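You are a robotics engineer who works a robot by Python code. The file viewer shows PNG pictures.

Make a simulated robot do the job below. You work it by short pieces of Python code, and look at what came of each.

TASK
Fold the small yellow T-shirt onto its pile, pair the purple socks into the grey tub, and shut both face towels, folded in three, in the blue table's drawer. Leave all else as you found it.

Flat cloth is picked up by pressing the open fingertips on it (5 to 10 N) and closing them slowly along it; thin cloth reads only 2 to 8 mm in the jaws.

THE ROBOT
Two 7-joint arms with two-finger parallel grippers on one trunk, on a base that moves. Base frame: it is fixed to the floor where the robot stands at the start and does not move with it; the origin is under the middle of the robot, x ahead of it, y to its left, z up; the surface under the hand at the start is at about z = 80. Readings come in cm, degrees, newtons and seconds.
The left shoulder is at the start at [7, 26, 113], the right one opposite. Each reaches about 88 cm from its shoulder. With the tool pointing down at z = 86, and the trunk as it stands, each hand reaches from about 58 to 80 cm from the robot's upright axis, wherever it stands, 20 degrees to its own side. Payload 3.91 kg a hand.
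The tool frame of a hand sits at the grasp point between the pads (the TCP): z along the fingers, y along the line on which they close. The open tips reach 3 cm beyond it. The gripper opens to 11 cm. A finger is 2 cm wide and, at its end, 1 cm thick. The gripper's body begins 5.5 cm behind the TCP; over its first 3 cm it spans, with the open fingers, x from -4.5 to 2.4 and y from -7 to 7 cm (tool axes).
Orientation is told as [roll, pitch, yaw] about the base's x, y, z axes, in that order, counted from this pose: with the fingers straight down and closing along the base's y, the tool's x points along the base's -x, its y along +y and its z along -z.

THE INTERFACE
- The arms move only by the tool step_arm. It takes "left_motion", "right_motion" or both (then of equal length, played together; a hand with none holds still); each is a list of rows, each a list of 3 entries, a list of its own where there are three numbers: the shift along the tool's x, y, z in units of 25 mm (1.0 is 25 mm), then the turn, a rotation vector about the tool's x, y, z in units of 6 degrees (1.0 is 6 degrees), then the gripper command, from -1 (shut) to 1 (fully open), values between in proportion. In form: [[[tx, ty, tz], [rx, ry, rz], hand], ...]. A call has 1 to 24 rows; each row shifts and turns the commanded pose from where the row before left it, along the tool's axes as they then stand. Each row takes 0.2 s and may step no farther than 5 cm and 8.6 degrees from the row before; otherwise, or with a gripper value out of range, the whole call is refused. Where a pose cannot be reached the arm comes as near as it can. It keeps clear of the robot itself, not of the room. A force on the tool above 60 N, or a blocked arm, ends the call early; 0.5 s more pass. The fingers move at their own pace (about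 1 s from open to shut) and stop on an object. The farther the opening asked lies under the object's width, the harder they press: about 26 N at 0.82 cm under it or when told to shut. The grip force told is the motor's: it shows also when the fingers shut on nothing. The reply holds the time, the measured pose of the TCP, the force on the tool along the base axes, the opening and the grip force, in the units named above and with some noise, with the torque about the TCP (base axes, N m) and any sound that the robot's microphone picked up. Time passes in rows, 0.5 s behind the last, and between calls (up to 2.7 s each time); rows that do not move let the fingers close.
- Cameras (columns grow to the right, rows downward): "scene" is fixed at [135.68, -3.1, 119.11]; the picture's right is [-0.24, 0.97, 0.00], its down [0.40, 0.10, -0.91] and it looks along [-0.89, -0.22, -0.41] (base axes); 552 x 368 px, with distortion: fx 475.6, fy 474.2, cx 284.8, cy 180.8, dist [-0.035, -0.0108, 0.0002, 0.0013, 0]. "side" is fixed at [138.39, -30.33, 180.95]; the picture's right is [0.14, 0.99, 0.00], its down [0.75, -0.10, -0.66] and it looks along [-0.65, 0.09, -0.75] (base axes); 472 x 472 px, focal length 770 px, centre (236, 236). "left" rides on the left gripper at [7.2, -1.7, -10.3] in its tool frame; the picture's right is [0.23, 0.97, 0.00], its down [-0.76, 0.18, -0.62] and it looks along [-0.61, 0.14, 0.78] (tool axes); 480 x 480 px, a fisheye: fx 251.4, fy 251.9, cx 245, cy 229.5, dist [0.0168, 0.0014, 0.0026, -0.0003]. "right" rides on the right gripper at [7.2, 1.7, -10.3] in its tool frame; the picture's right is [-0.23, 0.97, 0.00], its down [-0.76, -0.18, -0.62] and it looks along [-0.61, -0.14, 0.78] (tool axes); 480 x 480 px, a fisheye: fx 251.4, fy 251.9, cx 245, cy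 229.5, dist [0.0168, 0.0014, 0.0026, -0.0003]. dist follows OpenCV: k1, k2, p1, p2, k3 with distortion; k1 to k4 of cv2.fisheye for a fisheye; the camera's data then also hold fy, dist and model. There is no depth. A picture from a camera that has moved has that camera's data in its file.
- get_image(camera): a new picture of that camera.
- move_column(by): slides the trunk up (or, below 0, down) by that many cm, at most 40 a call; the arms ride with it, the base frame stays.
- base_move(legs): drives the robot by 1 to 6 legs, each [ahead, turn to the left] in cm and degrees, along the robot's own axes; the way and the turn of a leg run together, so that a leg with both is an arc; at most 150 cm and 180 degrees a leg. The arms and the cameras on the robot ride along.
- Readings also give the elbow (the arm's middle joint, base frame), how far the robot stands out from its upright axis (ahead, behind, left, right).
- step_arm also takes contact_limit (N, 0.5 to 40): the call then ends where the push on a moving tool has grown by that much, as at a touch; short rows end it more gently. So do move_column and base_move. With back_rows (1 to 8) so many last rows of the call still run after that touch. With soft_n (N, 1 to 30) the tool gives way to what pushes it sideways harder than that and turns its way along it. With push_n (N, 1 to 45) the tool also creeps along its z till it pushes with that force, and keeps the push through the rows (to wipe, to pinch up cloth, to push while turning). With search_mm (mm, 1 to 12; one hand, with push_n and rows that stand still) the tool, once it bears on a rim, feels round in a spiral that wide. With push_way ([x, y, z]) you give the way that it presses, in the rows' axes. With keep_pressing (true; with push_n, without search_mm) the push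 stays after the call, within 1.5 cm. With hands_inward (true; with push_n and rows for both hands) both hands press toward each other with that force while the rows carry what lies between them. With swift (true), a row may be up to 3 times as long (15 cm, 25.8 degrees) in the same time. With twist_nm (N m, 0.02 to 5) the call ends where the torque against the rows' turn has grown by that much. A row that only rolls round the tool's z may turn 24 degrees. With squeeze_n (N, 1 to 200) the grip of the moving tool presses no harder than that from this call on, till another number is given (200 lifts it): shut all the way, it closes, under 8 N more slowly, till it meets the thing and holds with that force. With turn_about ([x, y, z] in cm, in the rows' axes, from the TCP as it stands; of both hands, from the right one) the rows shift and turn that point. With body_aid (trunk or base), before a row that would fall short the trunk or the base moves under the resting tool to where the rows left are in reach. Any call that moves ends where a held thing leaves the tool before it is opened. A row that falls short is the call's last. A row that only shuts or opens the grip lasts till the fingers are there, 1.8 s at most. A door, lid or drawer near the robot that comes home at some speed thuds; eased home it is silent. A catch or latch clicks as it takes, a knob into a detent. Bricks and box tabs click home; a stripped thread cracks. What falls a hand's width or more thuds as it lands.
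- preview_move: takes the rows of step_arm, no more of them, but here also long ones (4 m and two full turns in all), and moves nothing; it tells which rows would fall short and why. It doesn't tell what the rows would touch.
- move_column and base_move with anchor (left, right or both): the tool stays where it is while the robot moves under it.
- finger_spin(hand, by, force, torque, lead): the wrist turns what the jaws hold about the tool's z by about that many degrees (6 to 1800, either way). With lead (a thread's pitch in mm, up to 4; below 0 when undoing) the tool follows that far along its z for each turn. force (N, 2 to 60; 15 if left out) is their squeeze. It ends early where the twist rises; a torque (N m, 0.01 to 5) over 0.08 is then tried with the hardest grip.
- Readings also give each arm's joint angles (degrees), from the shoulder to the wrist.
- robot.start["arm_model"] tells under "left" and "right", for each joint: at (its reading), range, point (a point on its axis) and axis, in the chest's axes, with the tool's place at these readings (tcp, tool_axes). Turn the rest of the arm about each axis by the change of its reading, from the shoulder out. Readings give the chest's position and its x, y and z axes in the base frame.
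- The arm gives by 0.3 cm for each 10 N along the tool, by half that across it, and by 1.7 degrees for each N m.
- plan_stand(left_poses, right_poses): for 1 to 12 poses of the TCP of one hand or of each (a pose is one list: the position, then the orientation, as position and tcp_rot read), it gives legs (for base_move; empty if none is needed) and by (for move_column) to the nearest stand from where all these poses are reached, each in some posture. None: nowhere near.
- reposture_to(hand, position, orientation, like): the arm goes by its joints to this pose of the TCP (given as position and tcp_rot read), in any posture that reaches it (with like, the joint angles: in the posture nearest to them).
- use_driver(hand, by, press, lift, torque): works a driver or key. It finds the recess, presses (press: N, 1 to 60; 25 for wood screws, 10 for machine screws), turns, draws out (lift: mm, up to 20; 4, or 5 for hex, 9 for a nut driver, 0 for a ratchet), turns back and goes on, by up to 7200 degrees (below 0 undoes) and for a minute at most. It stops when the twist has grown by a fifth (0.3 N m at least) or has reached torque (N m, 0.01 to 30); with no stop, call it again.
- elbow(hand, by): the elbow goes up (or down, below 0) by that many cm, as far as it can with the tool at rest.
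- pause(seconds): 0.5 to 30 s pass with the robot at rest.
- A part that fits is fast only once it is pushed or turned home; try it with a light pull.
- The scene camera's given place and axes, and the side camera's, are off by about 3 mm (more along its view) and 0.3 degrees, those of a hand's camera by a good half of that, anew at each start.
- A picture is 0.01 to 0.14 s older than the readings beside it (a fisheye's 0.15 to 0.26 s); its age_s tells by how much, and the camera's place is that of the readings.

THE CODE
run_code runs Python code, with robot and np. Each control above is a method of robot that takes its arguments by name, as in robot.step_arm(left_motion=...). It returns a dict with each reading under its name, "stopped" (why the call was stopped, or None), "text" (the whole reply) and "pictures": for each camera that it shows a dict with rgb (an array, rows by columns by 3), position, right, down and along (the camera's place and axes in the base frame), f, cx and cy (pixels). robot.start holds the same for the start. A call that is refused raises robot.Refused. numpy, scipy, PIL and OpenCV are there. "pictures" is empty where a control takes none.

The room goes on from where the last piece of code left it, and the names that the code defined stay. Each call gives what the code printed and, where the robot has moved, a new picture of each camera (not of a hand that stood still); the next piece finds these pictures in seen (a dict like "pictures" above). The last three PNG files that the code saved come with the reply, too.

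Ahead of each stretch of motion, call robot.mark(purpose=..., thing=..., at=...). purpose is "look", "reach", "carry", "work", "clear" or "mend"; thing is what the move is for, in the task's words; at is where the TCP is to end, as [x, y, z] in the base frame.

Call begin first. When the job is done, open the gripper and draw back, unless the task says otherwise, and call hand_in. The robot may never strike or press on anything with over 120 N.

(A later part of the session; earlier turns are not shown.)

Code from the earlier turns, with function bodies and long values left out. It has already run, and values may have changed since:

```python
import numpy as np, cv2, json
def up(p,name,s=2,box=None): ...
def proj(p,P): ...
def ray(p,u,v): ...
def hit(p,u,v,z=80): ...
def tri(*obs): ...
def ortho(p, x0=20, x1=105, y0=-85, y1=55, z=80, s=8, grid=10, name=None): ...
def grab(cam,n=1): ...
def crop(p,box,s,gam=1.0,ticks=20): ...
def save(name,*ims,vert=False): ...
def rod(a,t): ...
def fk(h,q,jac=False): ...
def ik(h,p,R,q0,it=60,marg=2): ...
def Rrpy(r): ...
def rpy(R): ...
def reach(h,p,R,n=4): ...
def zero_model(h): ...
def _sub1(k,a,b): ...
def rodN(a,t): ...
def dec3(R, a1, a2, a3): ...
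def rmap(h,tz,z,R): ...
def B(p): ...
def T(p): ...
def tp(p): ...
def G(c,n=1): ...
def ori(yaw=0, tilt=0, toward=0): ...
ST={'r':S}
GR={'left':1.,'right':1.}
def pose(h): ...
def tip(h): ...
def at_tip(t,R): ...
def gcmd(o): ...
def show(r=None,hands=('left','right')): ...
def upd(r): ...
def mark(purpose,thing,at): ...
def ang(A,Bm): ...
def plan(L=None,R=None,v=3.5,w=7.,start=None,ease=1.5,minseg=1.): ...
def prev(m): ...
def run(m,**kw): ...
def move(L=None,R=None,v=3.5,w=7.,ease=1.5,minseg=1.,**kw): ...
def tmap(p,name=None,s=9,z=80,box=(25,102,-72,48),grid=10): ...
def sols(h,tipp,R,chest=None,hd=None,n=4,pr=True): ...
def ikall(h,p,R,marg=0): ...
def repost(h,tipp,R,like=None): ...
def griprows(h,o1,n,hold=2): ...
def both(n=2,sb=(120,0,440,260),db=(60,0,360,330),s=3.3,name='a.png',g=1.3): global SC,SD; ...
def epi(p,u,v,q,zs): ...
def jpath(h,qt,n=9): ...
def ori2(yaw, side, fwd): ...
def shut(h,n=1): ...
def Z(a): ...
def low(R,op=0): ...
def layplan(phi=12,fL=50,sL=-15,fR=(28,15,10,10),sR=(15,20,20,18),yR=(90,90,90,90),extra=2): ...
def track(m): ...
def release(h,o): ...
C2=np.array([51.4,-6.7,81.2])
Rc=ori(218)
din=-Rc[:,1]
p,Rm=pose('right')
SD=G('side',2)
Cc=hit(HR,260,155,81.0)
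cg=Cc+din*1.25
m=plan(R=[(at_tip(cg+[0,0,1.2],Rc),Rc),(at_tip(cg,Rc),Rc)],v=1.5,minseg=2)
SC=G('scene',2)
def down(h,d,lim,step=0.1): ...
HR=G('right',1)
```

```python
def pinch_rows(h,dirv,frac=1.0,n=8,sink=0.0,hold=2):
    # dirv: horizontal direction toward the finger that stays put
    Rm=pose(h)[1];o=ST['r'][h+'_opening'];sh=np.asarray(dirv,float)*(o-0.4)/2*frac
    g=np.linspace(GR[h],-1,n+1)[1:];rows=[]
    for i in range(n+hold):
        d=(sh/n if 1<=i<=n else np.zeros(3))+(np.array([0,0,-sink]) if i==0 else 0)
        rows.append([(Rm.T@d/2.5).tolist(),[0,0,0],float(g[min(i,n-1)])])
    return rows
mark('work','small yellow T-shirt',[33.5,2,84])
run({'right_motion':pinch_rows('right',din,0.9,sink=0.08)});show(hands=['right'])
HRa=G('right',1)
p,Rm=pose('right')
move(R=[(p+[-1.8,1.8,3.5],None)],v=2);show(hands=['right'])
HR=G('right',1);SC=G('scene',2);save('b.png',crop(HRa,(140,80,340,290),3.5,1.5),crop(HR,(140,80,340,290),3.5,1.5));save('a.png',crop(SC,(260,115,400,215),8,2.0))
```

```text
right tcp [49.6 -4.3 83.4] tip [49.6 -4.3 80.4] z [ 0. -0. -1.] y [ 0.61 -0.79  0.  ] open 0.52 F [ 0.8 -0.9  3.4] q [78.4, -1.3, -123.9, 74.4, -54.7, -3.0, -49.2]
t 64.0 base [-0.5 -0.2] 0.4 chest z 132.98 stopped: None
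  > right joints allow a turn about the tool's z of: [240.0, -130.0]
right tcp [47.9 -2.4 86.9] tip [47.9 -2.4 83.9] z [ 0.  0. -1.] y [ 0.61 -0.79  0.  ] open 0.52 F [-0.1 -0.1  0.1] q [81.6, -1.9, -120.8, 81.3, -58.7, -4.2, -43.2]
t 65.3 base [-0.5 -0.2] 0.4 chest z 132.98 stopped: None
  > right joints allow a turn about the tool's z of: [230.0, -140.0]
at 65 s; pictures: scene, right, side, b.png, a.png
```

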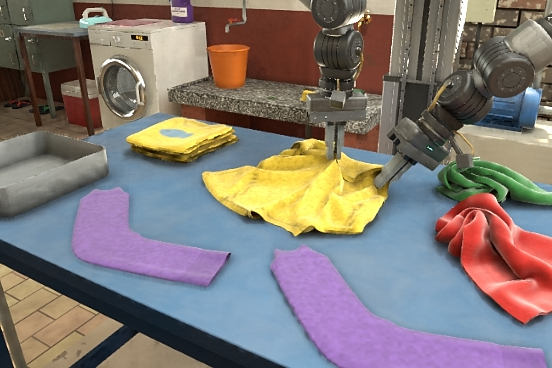

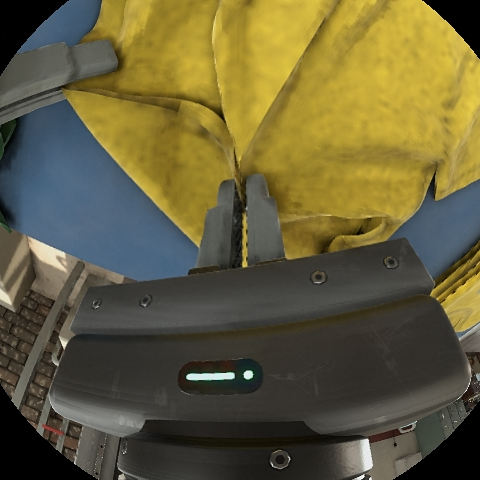

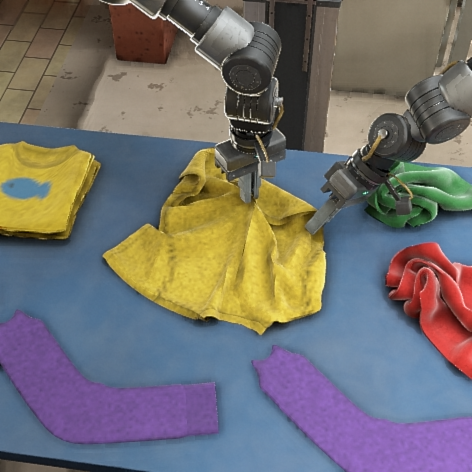

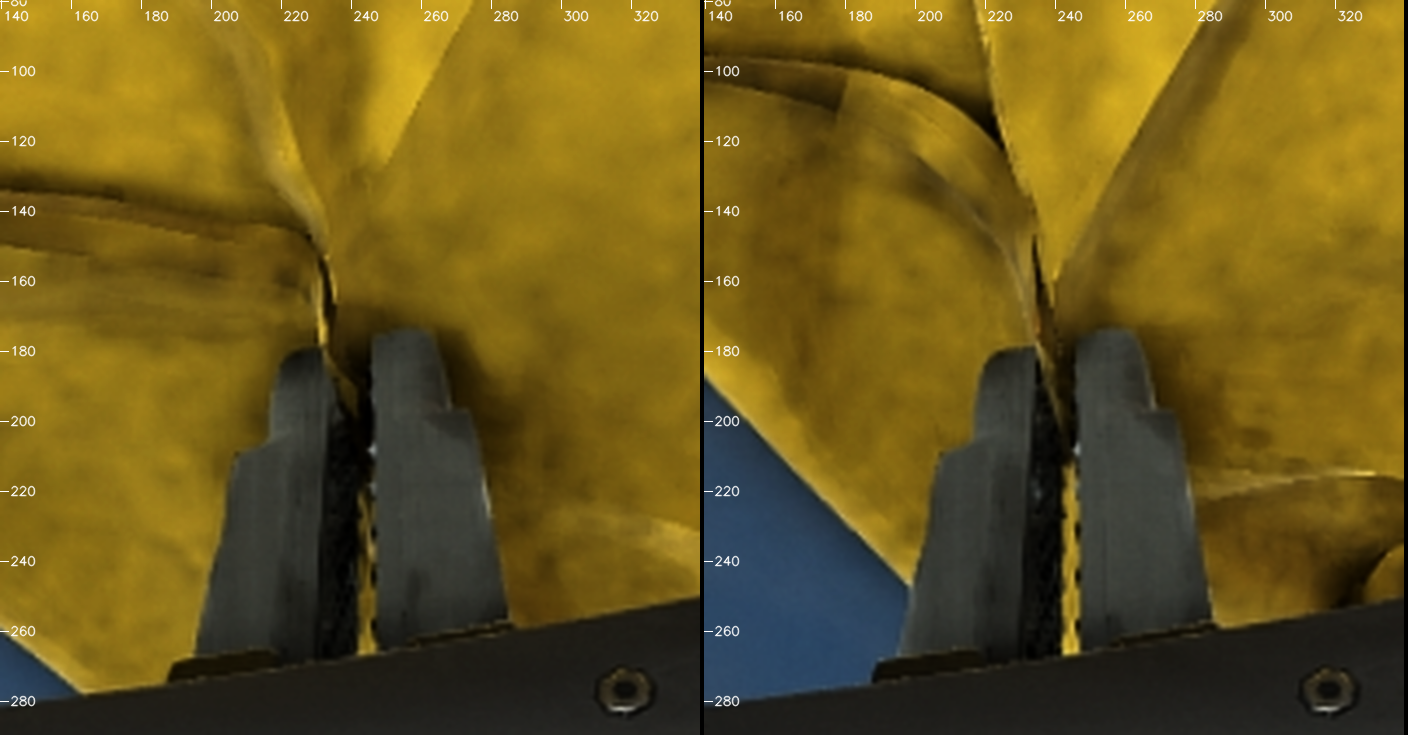

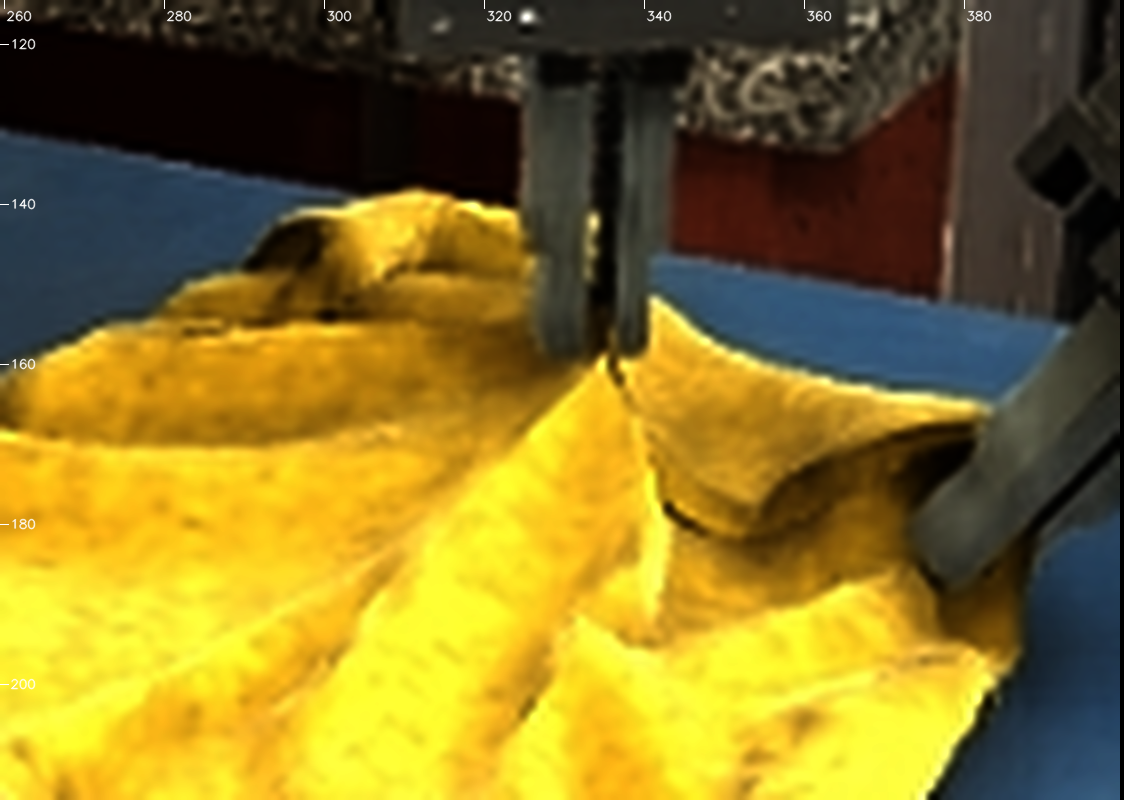

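```python
mark('mend','small yellow T-shirt',pose('right')[0])
release('right',4.2);show(hands=['right'])
HR=G('right',2);SC=G('scene',2);SD=G('side',2)
save('b.png',crop(HR,(120,60,360,290),4,1.5));save('a.png',crop(SC,(260,115,400,215),8,2.0));save('c.png',tmap(SD,s=14,box=(25,85,-38,28),grid=5))
```

```text
right tcp [47.8 -2.4 86.9] tip [47.8 -2.4 83.9] z [ 0. -0. -1.] y [ 0.61 -0.79  0.  ] open 4.24 F [0.1 0.1 0. ] q [81.5, -1.8, -120.8, 81.4, -58.7, -4.2, -43.2]
t 66.1 base [-0.5 -0.2] 0.4 chest z 132.98 stopped: None
  > left_mean force: [0.05, -0.13, 0.05]
  > right_mean force: [-0.05, -0.04, -0.07]
  > right joints allow a turn about the tool's z of: [230.0, -140.0]
at 66 s; pictures: scene, right, side, b.png, a.png, c.png
```

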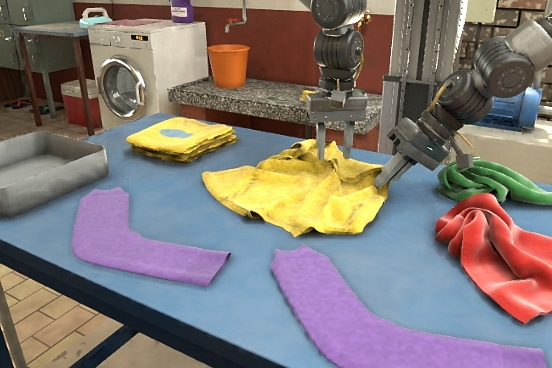

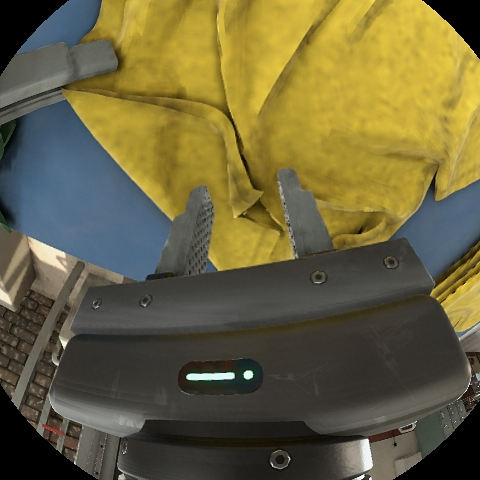

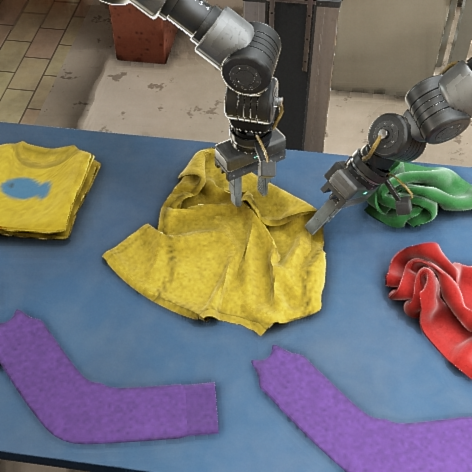

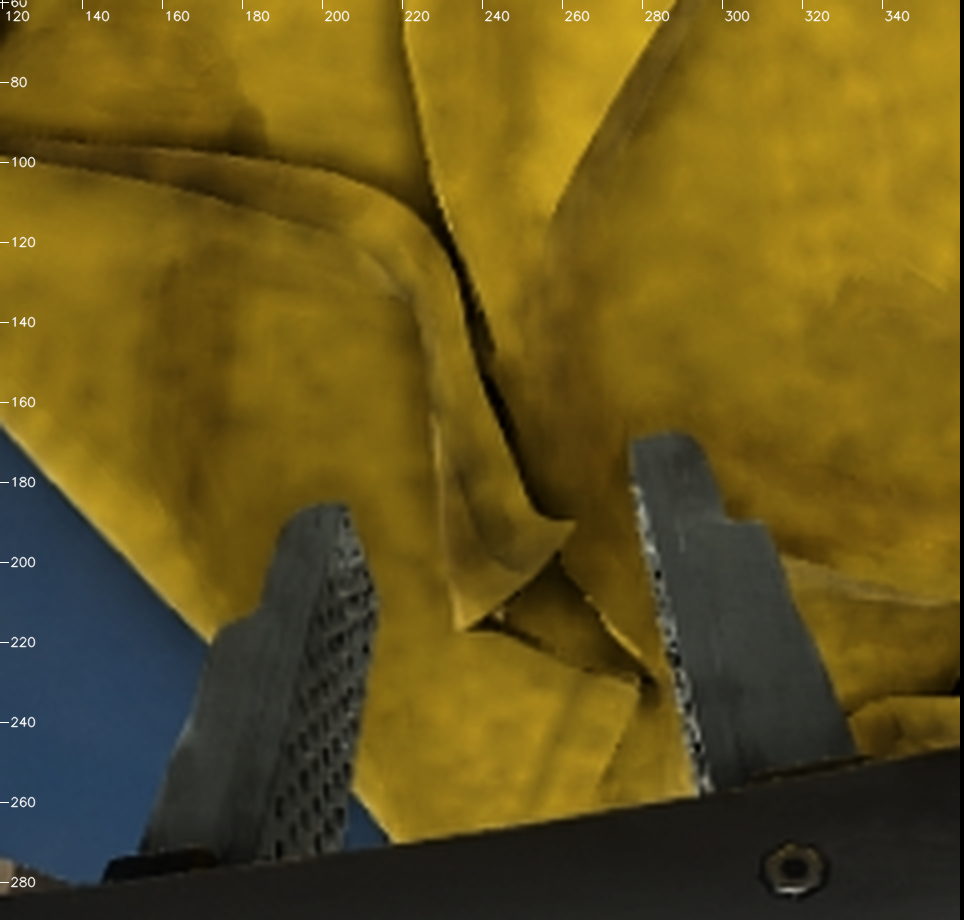

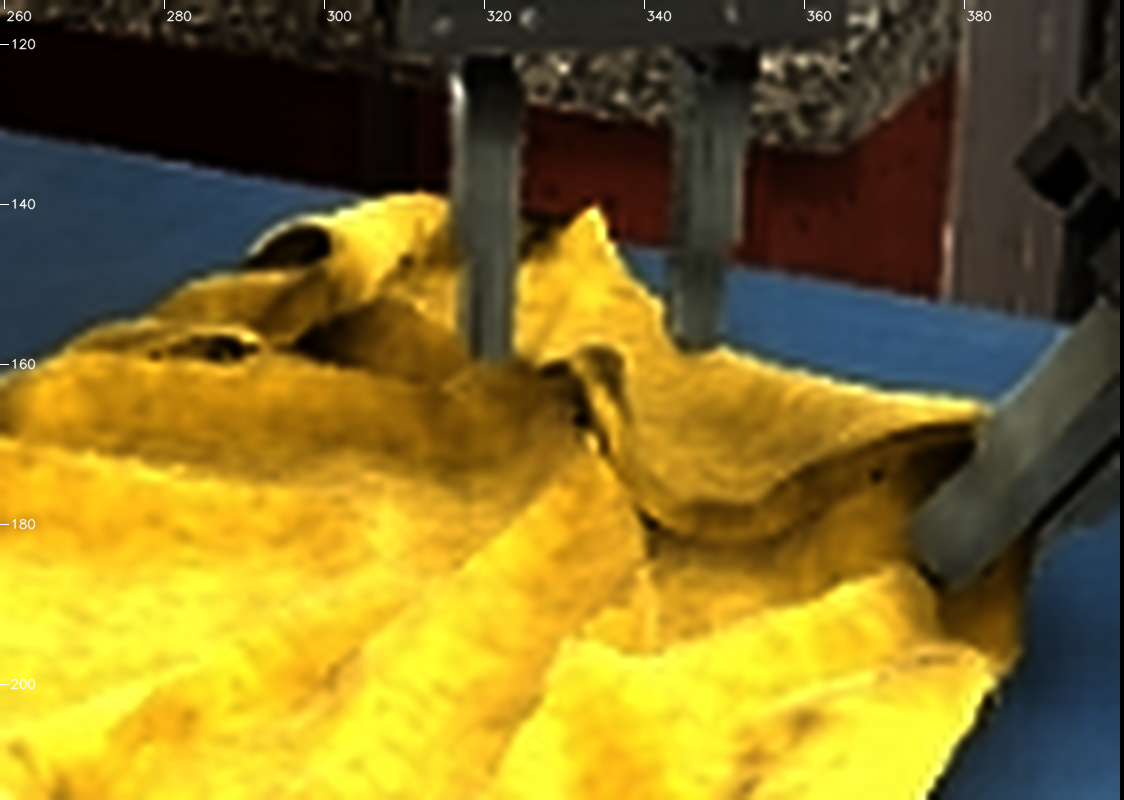

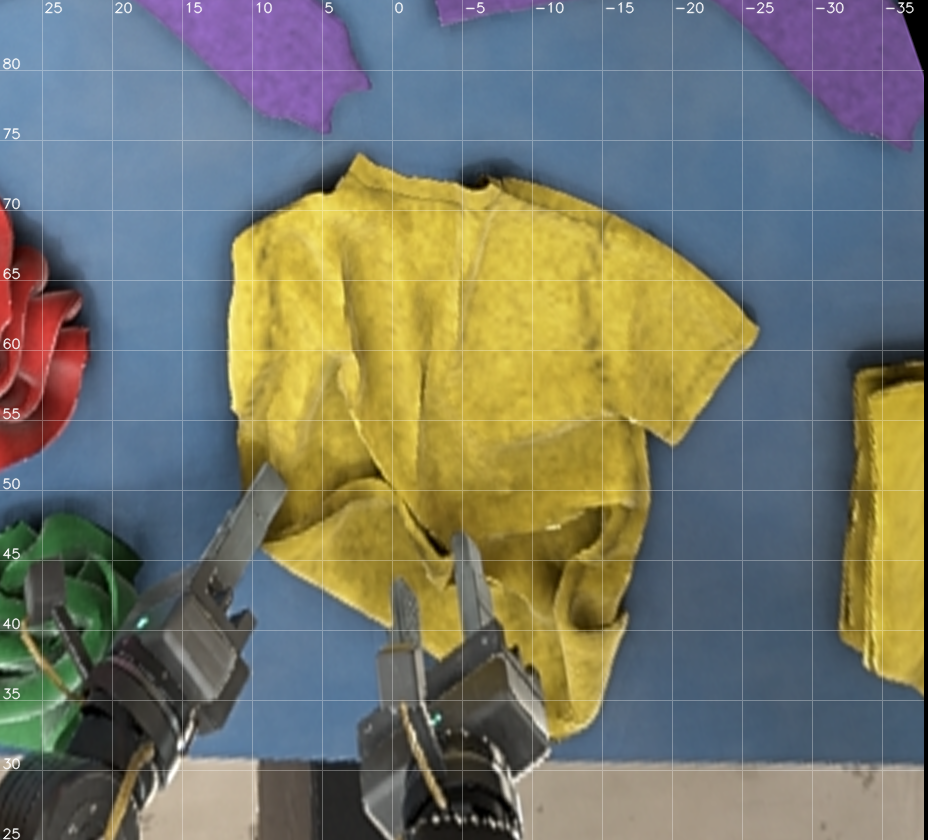

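```python
save('a.png',crop(SD,(215,170,295,240),12,1.5,ticks=10))
save('b.png',crop(SC,(305,135,365,190),16,2.0,ticks=10))
print(epi(HR,233,217,SC,[82,82.5,83,83.5,84]));print(epi(HR,233,217,SD,[82,83,84]))
print(epi(HR,263,190,SC,[82,82.5,83,83.5,84]));print(epi(HR,263,190,SD,[82,83,84]))
print(epi(HR,222,135,SC,[81,81.5,82,82.5,83]));print(epi(HR,243,150,SC,[81.5,82,82.5,83]))
```

```text
[(82, [44.4, -3.1, 82.0], [336.0, 159.0]), (82.5, [44.8, -3.0, 82.5], [336.0, 157.0]), (83, [45.1, -2.8, 83.0], [336.0, 156.0]), (83.5, [45.4, -2.7, 83.5], [336.0, 154.0]), (84, [45.8, -2.6, 84.0], [336.0, 153.0])]
[(82, [44.4, -3.1, 82.0], [249.0, 189.0]), (83, [45.1, -2.8, 83.0], [250.0, 188.0]), (84, [45.8, -2.6, 84.0], [251.0, 187.0])]
[(82, [47.4, -4.1, 82.0], [326.0, 163.0]), (82.5, [47.6, -3.9, 82.5], [327.0, 161.0]), (83, [47.9, -3.8, 83.0], [327.0, 159.0]), (83.5, [48.1, -3.6, 83.5], [327.0, 158.0]), (84, [48.3, -3.4, 84.0], [327.0, 156.0])]
[(82, [47.4, -4.1, 82.0], [241.0, 201.0]), (83, [47.9, -3.8, 83.0], [243.0, 199.0]), (84, [48.3, -3.4, 84.0], [244.0, 197.0])]
[(81, [49.6, -0.0, 81.0], [340.0, 175.0]), (81.5, [49.7, -0.0, 81.5], [340.0, 173.0]), (82, [49.9, 0.0, 82.0], [340.0, 171.0]), (82.5, [50.0, 0.0, 82.5], [340.0, 169.0]), (83, [50.2, 0.1, 83.0], [340.0, 167.0])]
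[(81.5, [49.3, -1.7, 81.5], [333.0, 170.0]), (82, [49.5, -1.6, 82.0], [333.0, 168.0]), (82.5, [49.7, -1.5, 82.5], [333.0, 167.0]), (83, [49.8, -1.4, 83.0], [333.0, 165.0])]
at 66 s; pictures: a.png, b.png
```

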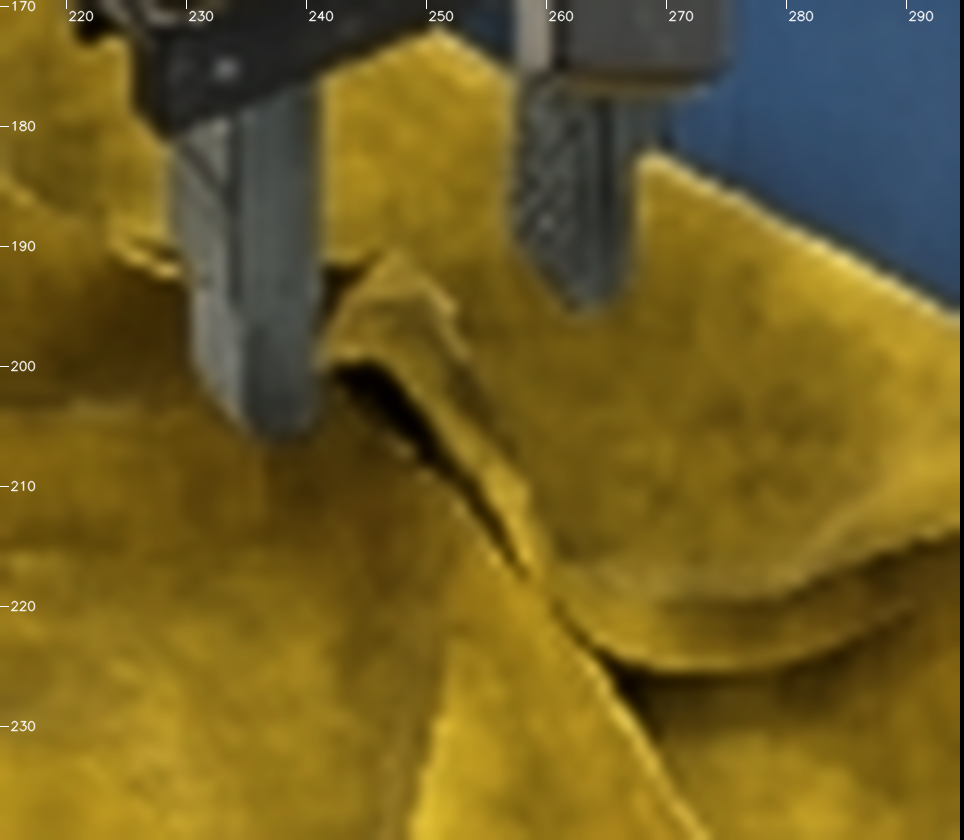

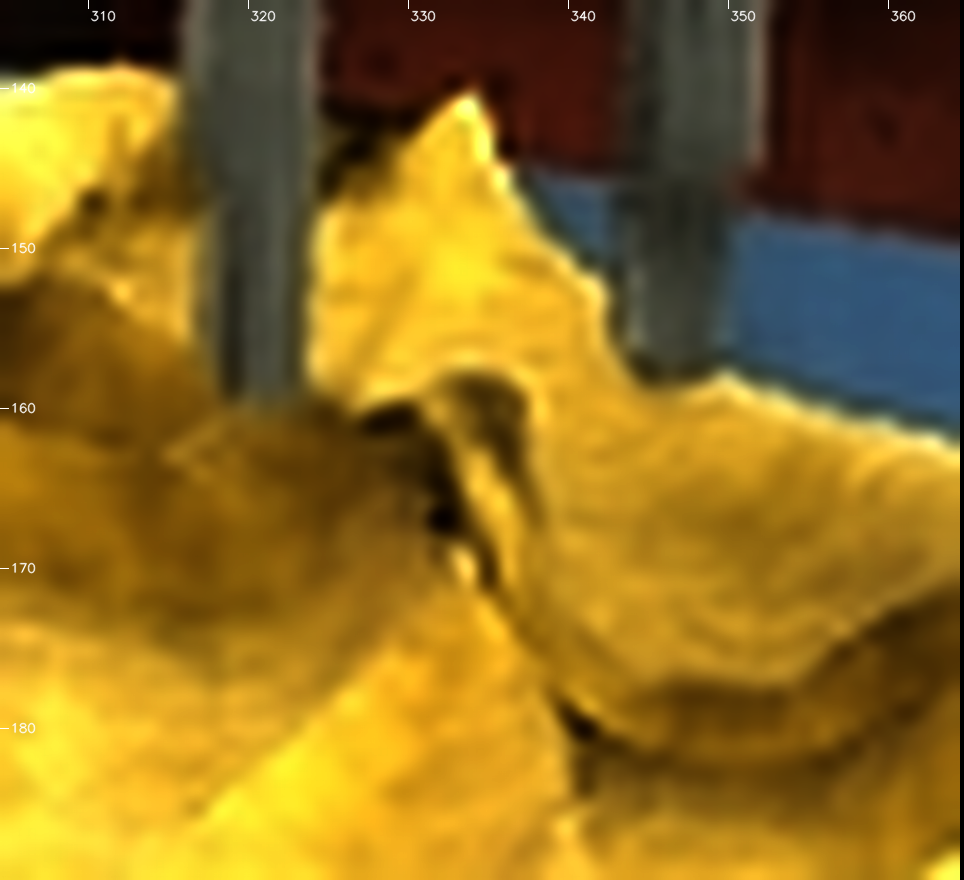

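```python
p,Rm=pose('right');cg=tip('right')-1.3*Rm[:,0]-0.2*Rm[:,1];cg[2]=82.1
mark('mend','small yellow T-shirt',at_tip(cg,Rc))
move(R=[(at_tip(cg,Rc),Rc,3.7)],v=1.2)
HRa=G('right',1)
run({'right_motion':pinch_rows('right',din,0.25,n=5)});show(hands=['right'])
HR=G('right',1);SC=G('scene',2);save('b.png',crop(HRa,(160,100,320,270),4,1.5),crop(HR,(160,100,320,270),4,1.5));save('a.png',crop(SC,(305,135,365,190),16,2.0,ticks=10))
```

```text
right tcp [46.4 -2.7 85.1] tip [46.4 -2.7 82.1] z [ 0. -0. -1.] y [ 0.61 -0.79  0.  ] open 0.29 F [-0.2 -0.1 -0.2] q [79.4, -1.7, -121.6, 82.1, -57.8, -6.5, -42.7]
t 74.8 base [-0.5 -0.2] 0.4 chest z 132.98 stopped: None
  > right joints allow a turn about the tool's z of: [230.0, -140.0]
at 75 s; pictures: scene, right, side, b.png, a.png
```

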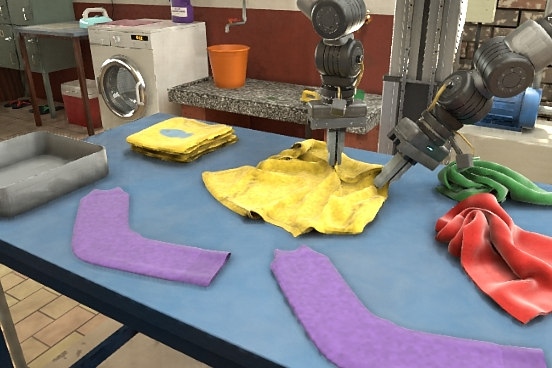

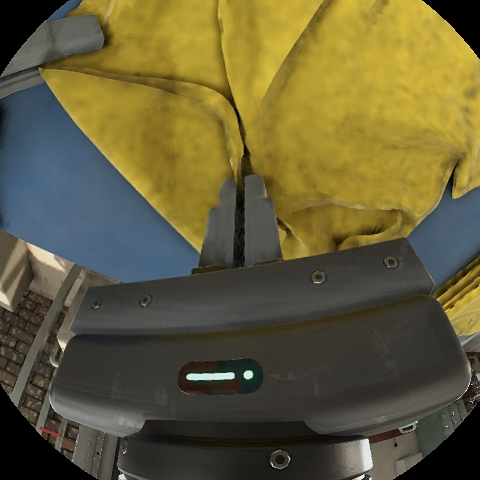

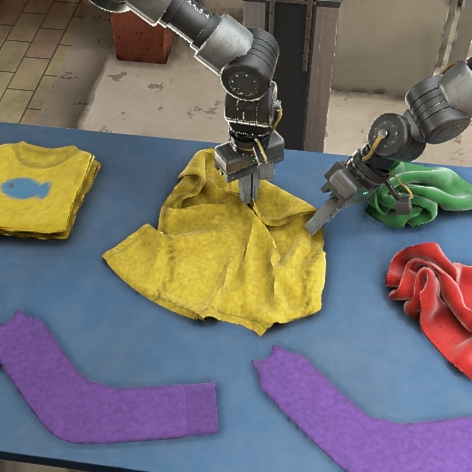

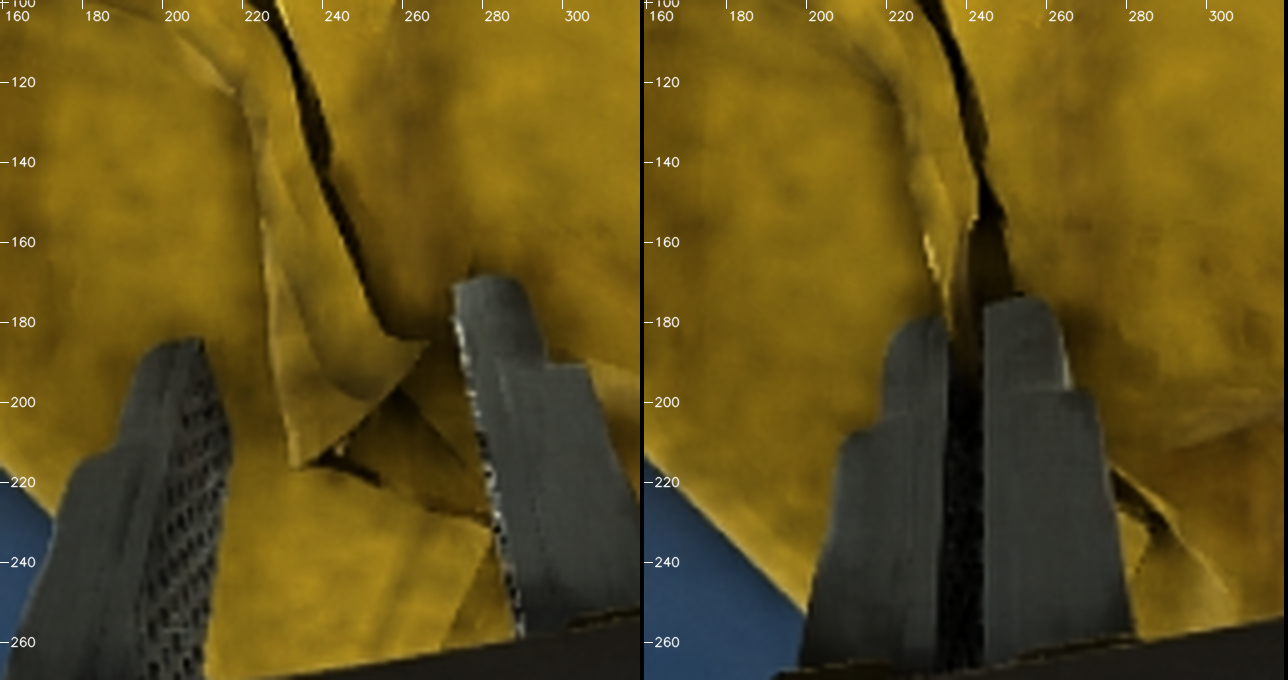

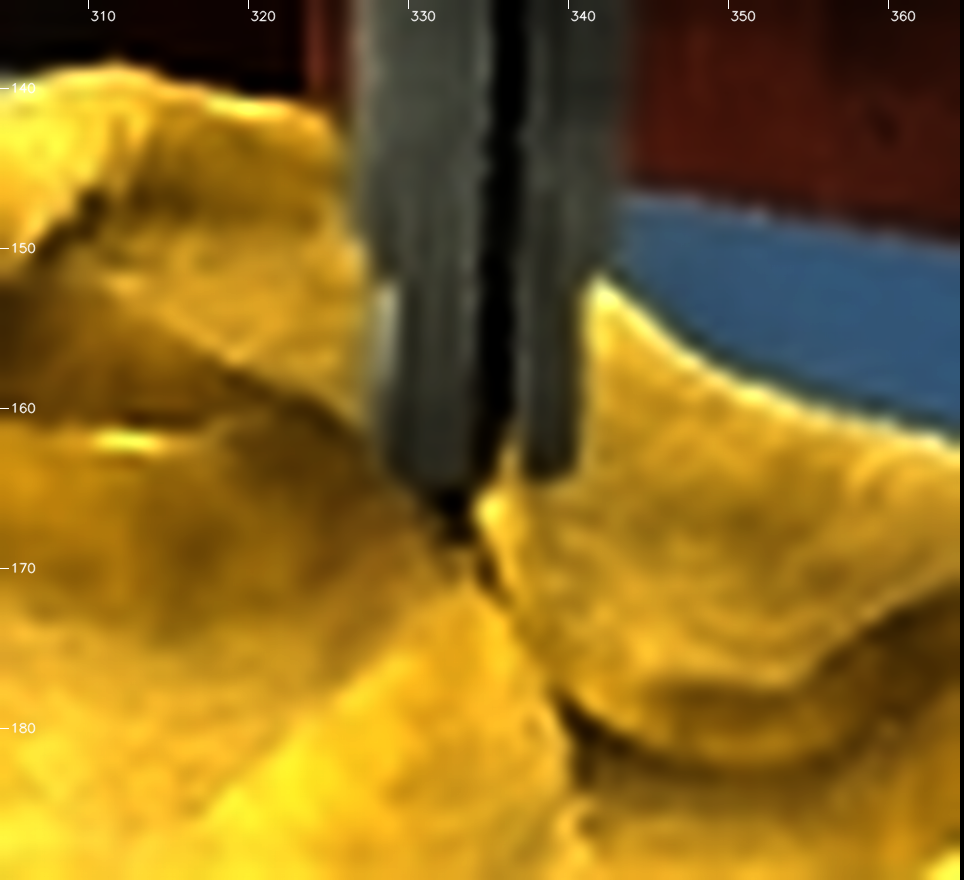

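```python
def W(t,R,o=None):return (at_tip(t,R),R,o)
for Re_ in (ori(135,15,10),ori(135)):
    wps=[W([43.5,0,87],ori(200)),W([38.5,5.5,87.5],ori(165,5,10)),W([35,9.5,83.5],Re_),W([34.2,10.5,81.3],Re_)]
    m=plan(R=wps,v=2.5);pv=prev(m);print(pv)
    if 'every' in pv[1]:break
if 'every' in pv[1]:
    mark('work','small yellow T-shirt',wps[-1][0]);run(m);show()
    SD=G('side',2);SC=G('scene',2);HR=G('right');save('c.png',tmap(SD,s=14,box=(25,85,-38,28),grid=5))
```

```text
(15, 'every row is in reach')
left tcp [51.3 10.4 84.2] tip [52.1  8.7 81.8] z [ 0.27 -0.55 -0.79] y [ 0.73 -0.42  0.54] open 0.26 F [-0.5 -0.2 -0.3] q [71.3, 29.3, -122.4, 92.9, -9.9, -12.6, 14.7]
right tcp [33.4 10.3 84.3] tip [34.2 10.4 81.4] z [ 0.25  0.04 -0.97] y [-0.68 -0.7  -0.21] open 0.29 F [ 0.5 -0.3  0.2] q [66.7, -20.5, -116.4, 87.1, -74.1, -35.5, 65.7]
t 78.3 base [-0.5 -0.2] 0.4 chest z 132.94 stopped: None
  > right joints allow a turn about the tool's z of: [110.0, -240.0]
at 78 s; pictures: scene, right, side, c.png
```

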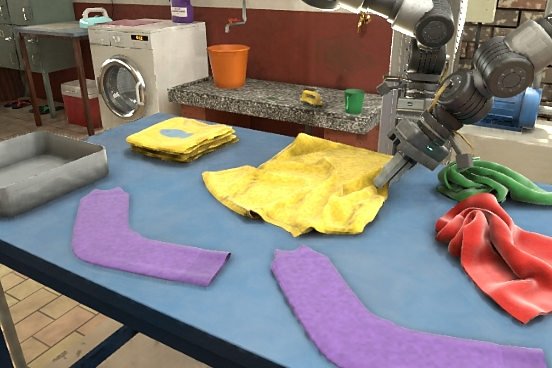

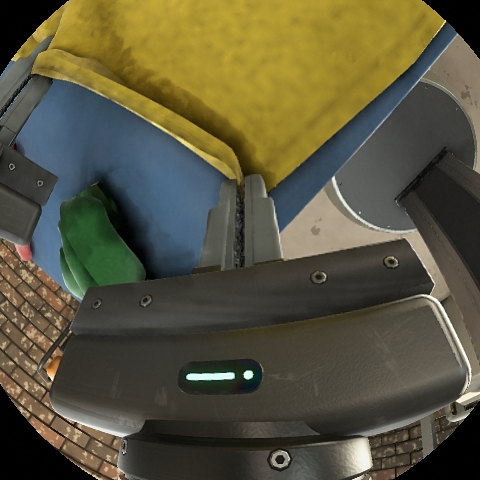

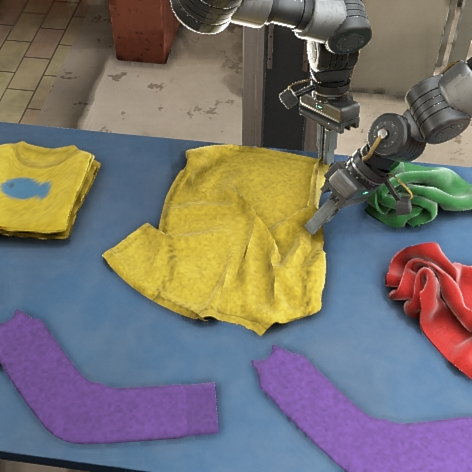

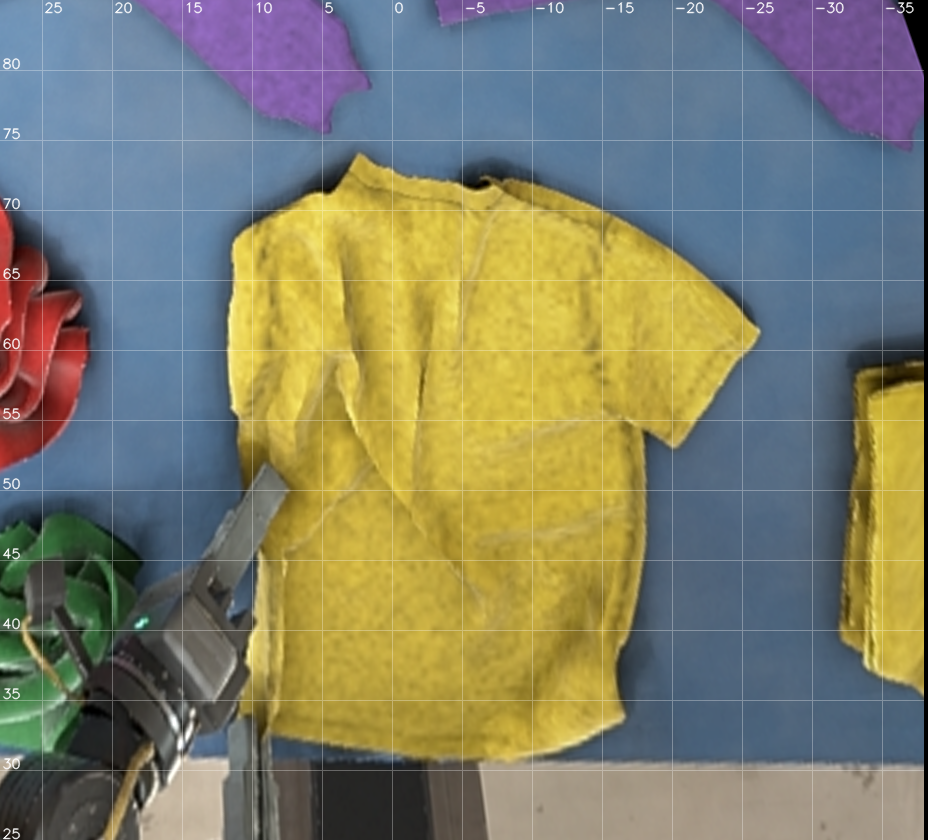

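```python
def edge_ori(yaw,din,lean=4,fwd=0):
    # fingers lean a little toward the cloth so that the outer tip is the lower one
    Rm=ori(yaw,lean,np.degrees(np.arctan2(din[1],din[0])))
    return rod([0,-1,0],np.radians(fwd))@Rm
mark('clear','small yellow T-shirt',pose('right')[0]+[0,0,6])
release('right',2.8)
c1=hit(SD,103,256,80.4);c2=hit(SD,147,224,80.4);print(c1,c2)
c1=np.array([61.6,-26.0,80]);c2=np.array([53.5,-20.4,80])
dA=np.array([0.57,0.82,0]);RA=edge_ori(145,dA);print(low(RA,4.2),RA.round(2))
eA=c2+(c1-c2)*.58;gA=eA+dA*1.2
p,Rm=pose('right')
mark('reach','small yellow T-shirt',[gA[0],gA[1],83])
wps=[(p+[0,-1,5.5],None,2.8),W([48,-10,89],ori(140),4.2),W([gA[0],gA[1],85],RA,4.2),W([gA[0],gA[1],81.2],RA,4.2)]
m=plan(R=wps,v=3.8);print(prev(m));run(m);show(hands=['right'])
SD=G('side',2);SC=G('scene');HR=G('right',2);save('c.png',tmap(SD,s=14,box=(25,85,-38,28),grid=5));save('b.png',crop(HR,(120,60,360,290),4,1.3))
```

```text
[ 61.86872438 -25.83995151  80.4       ] [ 53.72003211 -19.96134548  80.4       ]
(np.float64(7.990429300513866), np.float64(-0.21648241482379355)) [[ 0.82 -0.57  0.04]
 [-0.57 -0.82  0.06]
 [-0.   -0.07 -1.  ]]
(15, 'every row is in reach')
right tcp [ 58.8 -22.9  84.1] tip [ 58.9 -22.7  81.1] z [ 0.04  0.06 -1.  ] y [-0.58 -0.81 -0.07] open 4.08 F [-0.1 -0.  -0.2] q [79.8, 19.3, -124.3, 67.2, -47.4, 4.8, -1.7]
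t 82.3 base [-0.5 -0.2] 0.4 chest z 133.09 stopped: None
  > right joints allow a turn about the tool's z of: [200.0, -180.0]
at 82 s; pictures: scene, right, side, c.png, b.png
```

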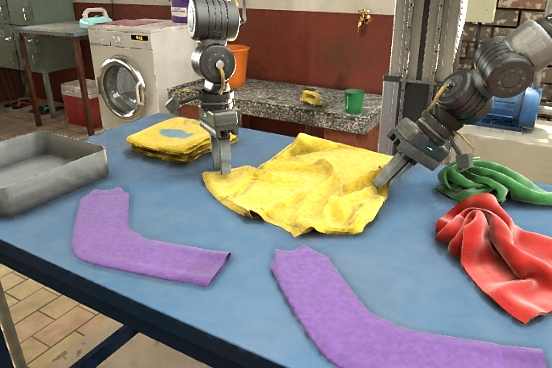

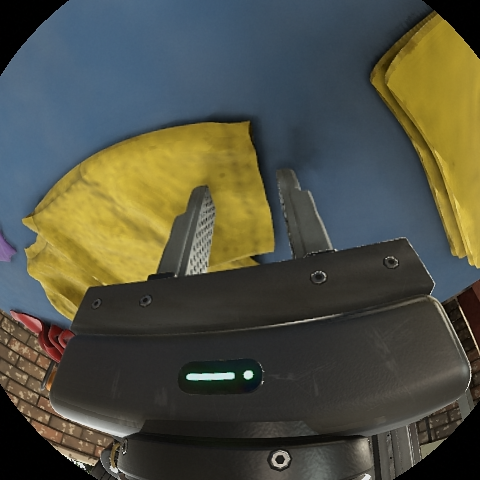

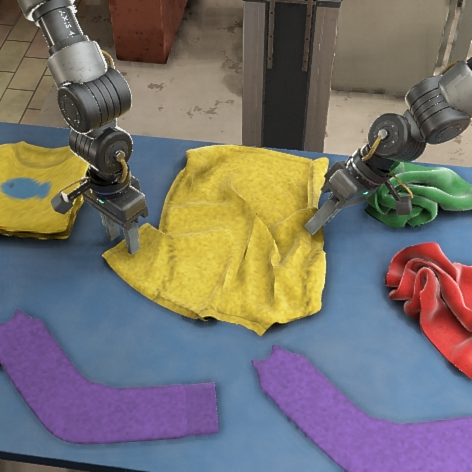

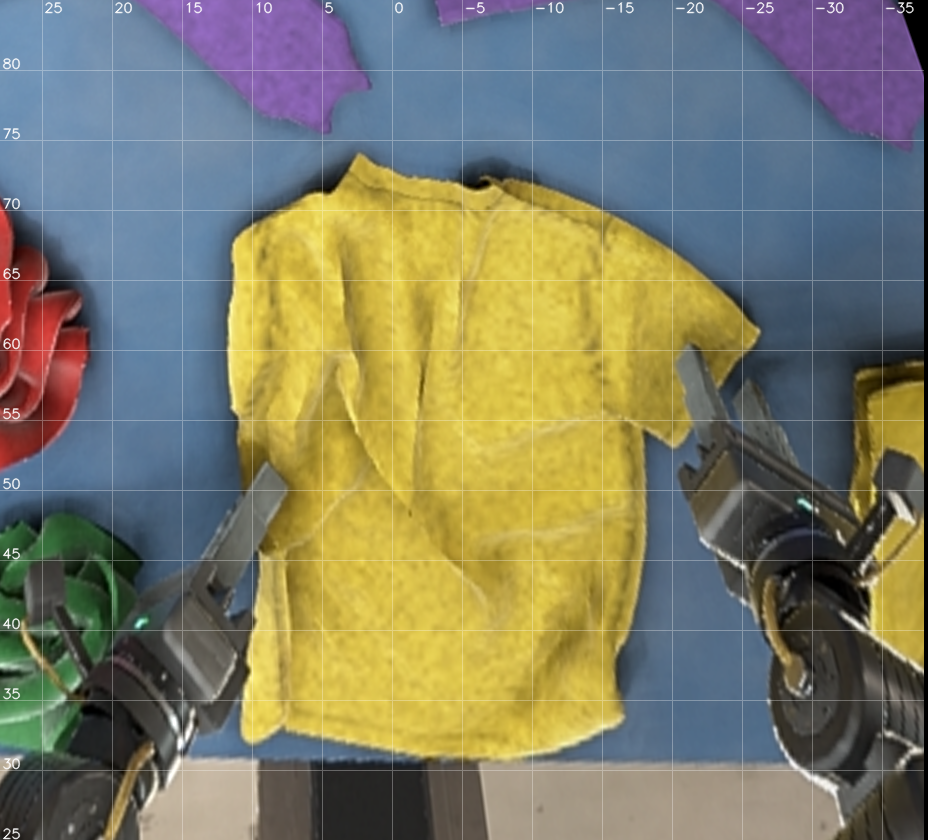

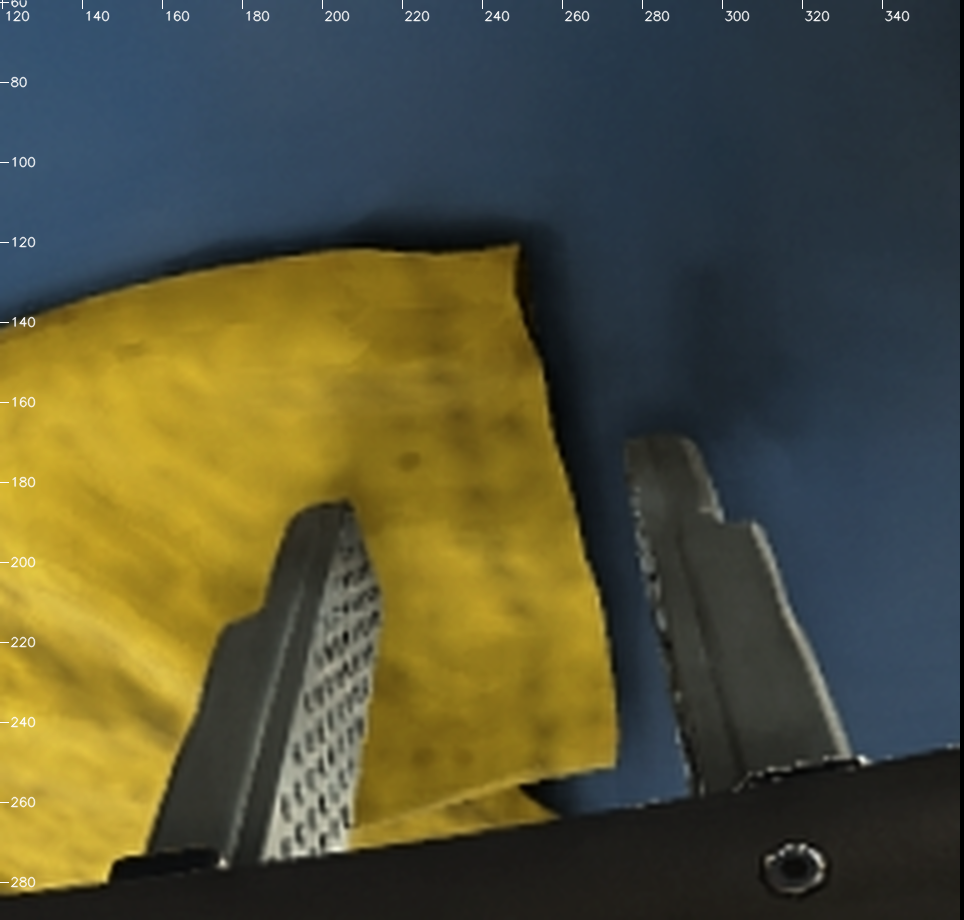

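```python
def pinch(hd,push=5,frac=0.8,n=7,wait=5):
    m={}
    for h,d in hd.items():
        rows=pinch_rows(h,d,frac,n=n,hold=2)
        m[h+'_motion']=[[[0,0,0],[0,0,0],GR[h]]]*wait+rows
    r=run(m,push_n=push);show(hands=list(hd));return r
mark('work','small yellow T-shirt',[62,-27,84])
pinch({'right':dA})
HR=G('right',2);save('b.png',crop(HR,(140,80,340,290),4,1.3))
```

```text
right tcp [ 59.7 -21.6  83.2] tip [ 59.8 -21.4  80.2] z [ 0.04  0.06 -1.  ] y [-0.57 -0.82 -0.07] open 0.39 F [-1.2 -0.4  4.1] q [78.3, 16.3, -124.3, 62.1, -47.1, 6.6, -2.8]
t 85.8 base [-0.5 -0.2] 0.4 chest z 133.09 stopped: None
  > right joints allow a turn about the tool's z of: [360.0, -180.0]
at 86 s; pictures: scene, right, side, b.png
```

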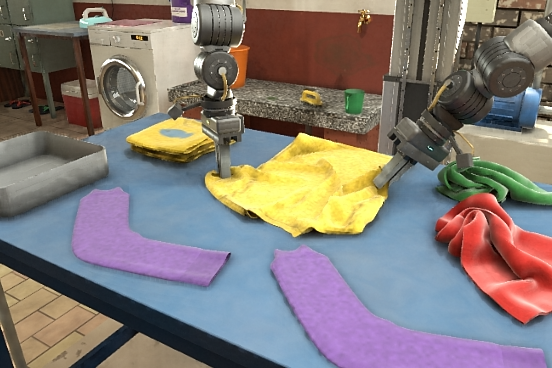

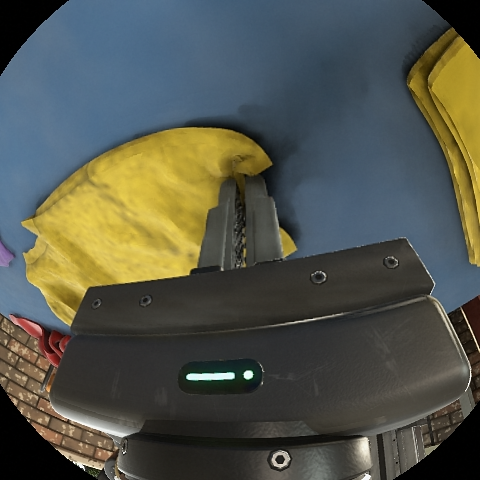

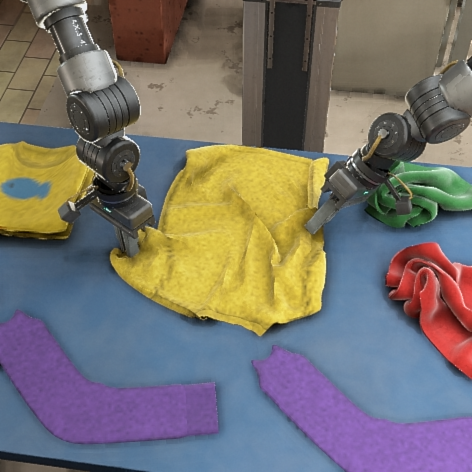

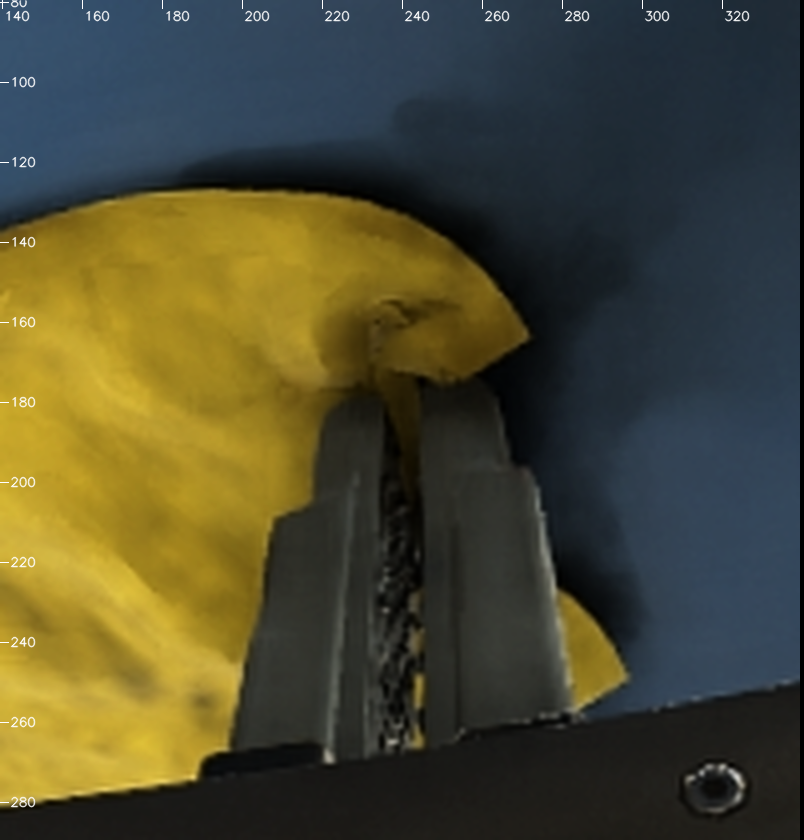

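```python
RA2=edge_ori(152,[.47,.88,0],10)
m=plan(R=[W([60.5,-22.3,81.5],RA),W([63.3,-25.3,81.6],RA2)],v=1.5);print(prev(m));run(m);show()
SD=G('side',2);SC=G('scene');save('c.png',tmap(SD,s=14,box=(25,85,-38,28),grid=5))
```

```text
(6, 'every row is in reach')
left tcp [51.3 10.4 84.2] tip [52.1  8.7 81.8] z [ 0.27 -0.55 -0.79] y [ 0.73 -0.42  0.54] open 0.26 F [ 0.3 -0.6  0.3] q [71.1, 29.2, -122.4, 92.7, -9.7, -12.5, 14.6]
right tcp [ 63.1 -25.7  84.4] tip [ 63.4 -25.3  81.4] z [ 0.09  0.15 -0.98] y [-0.46 -0.87 -0.17] open 0.36 F [-0.3  0.3 -0.2] q [79.1, 20.3, -125.8, 56.8, -40.8, 14.0, -15.7]
t 87.3 base [-0.5 -0.2] 0.4 chest z 133.09 stopped: None
  > right joints allow a turn about the tool's z of: [360.0, -170.0]
at 87 s; pictures: scene, right, side, c.png
```

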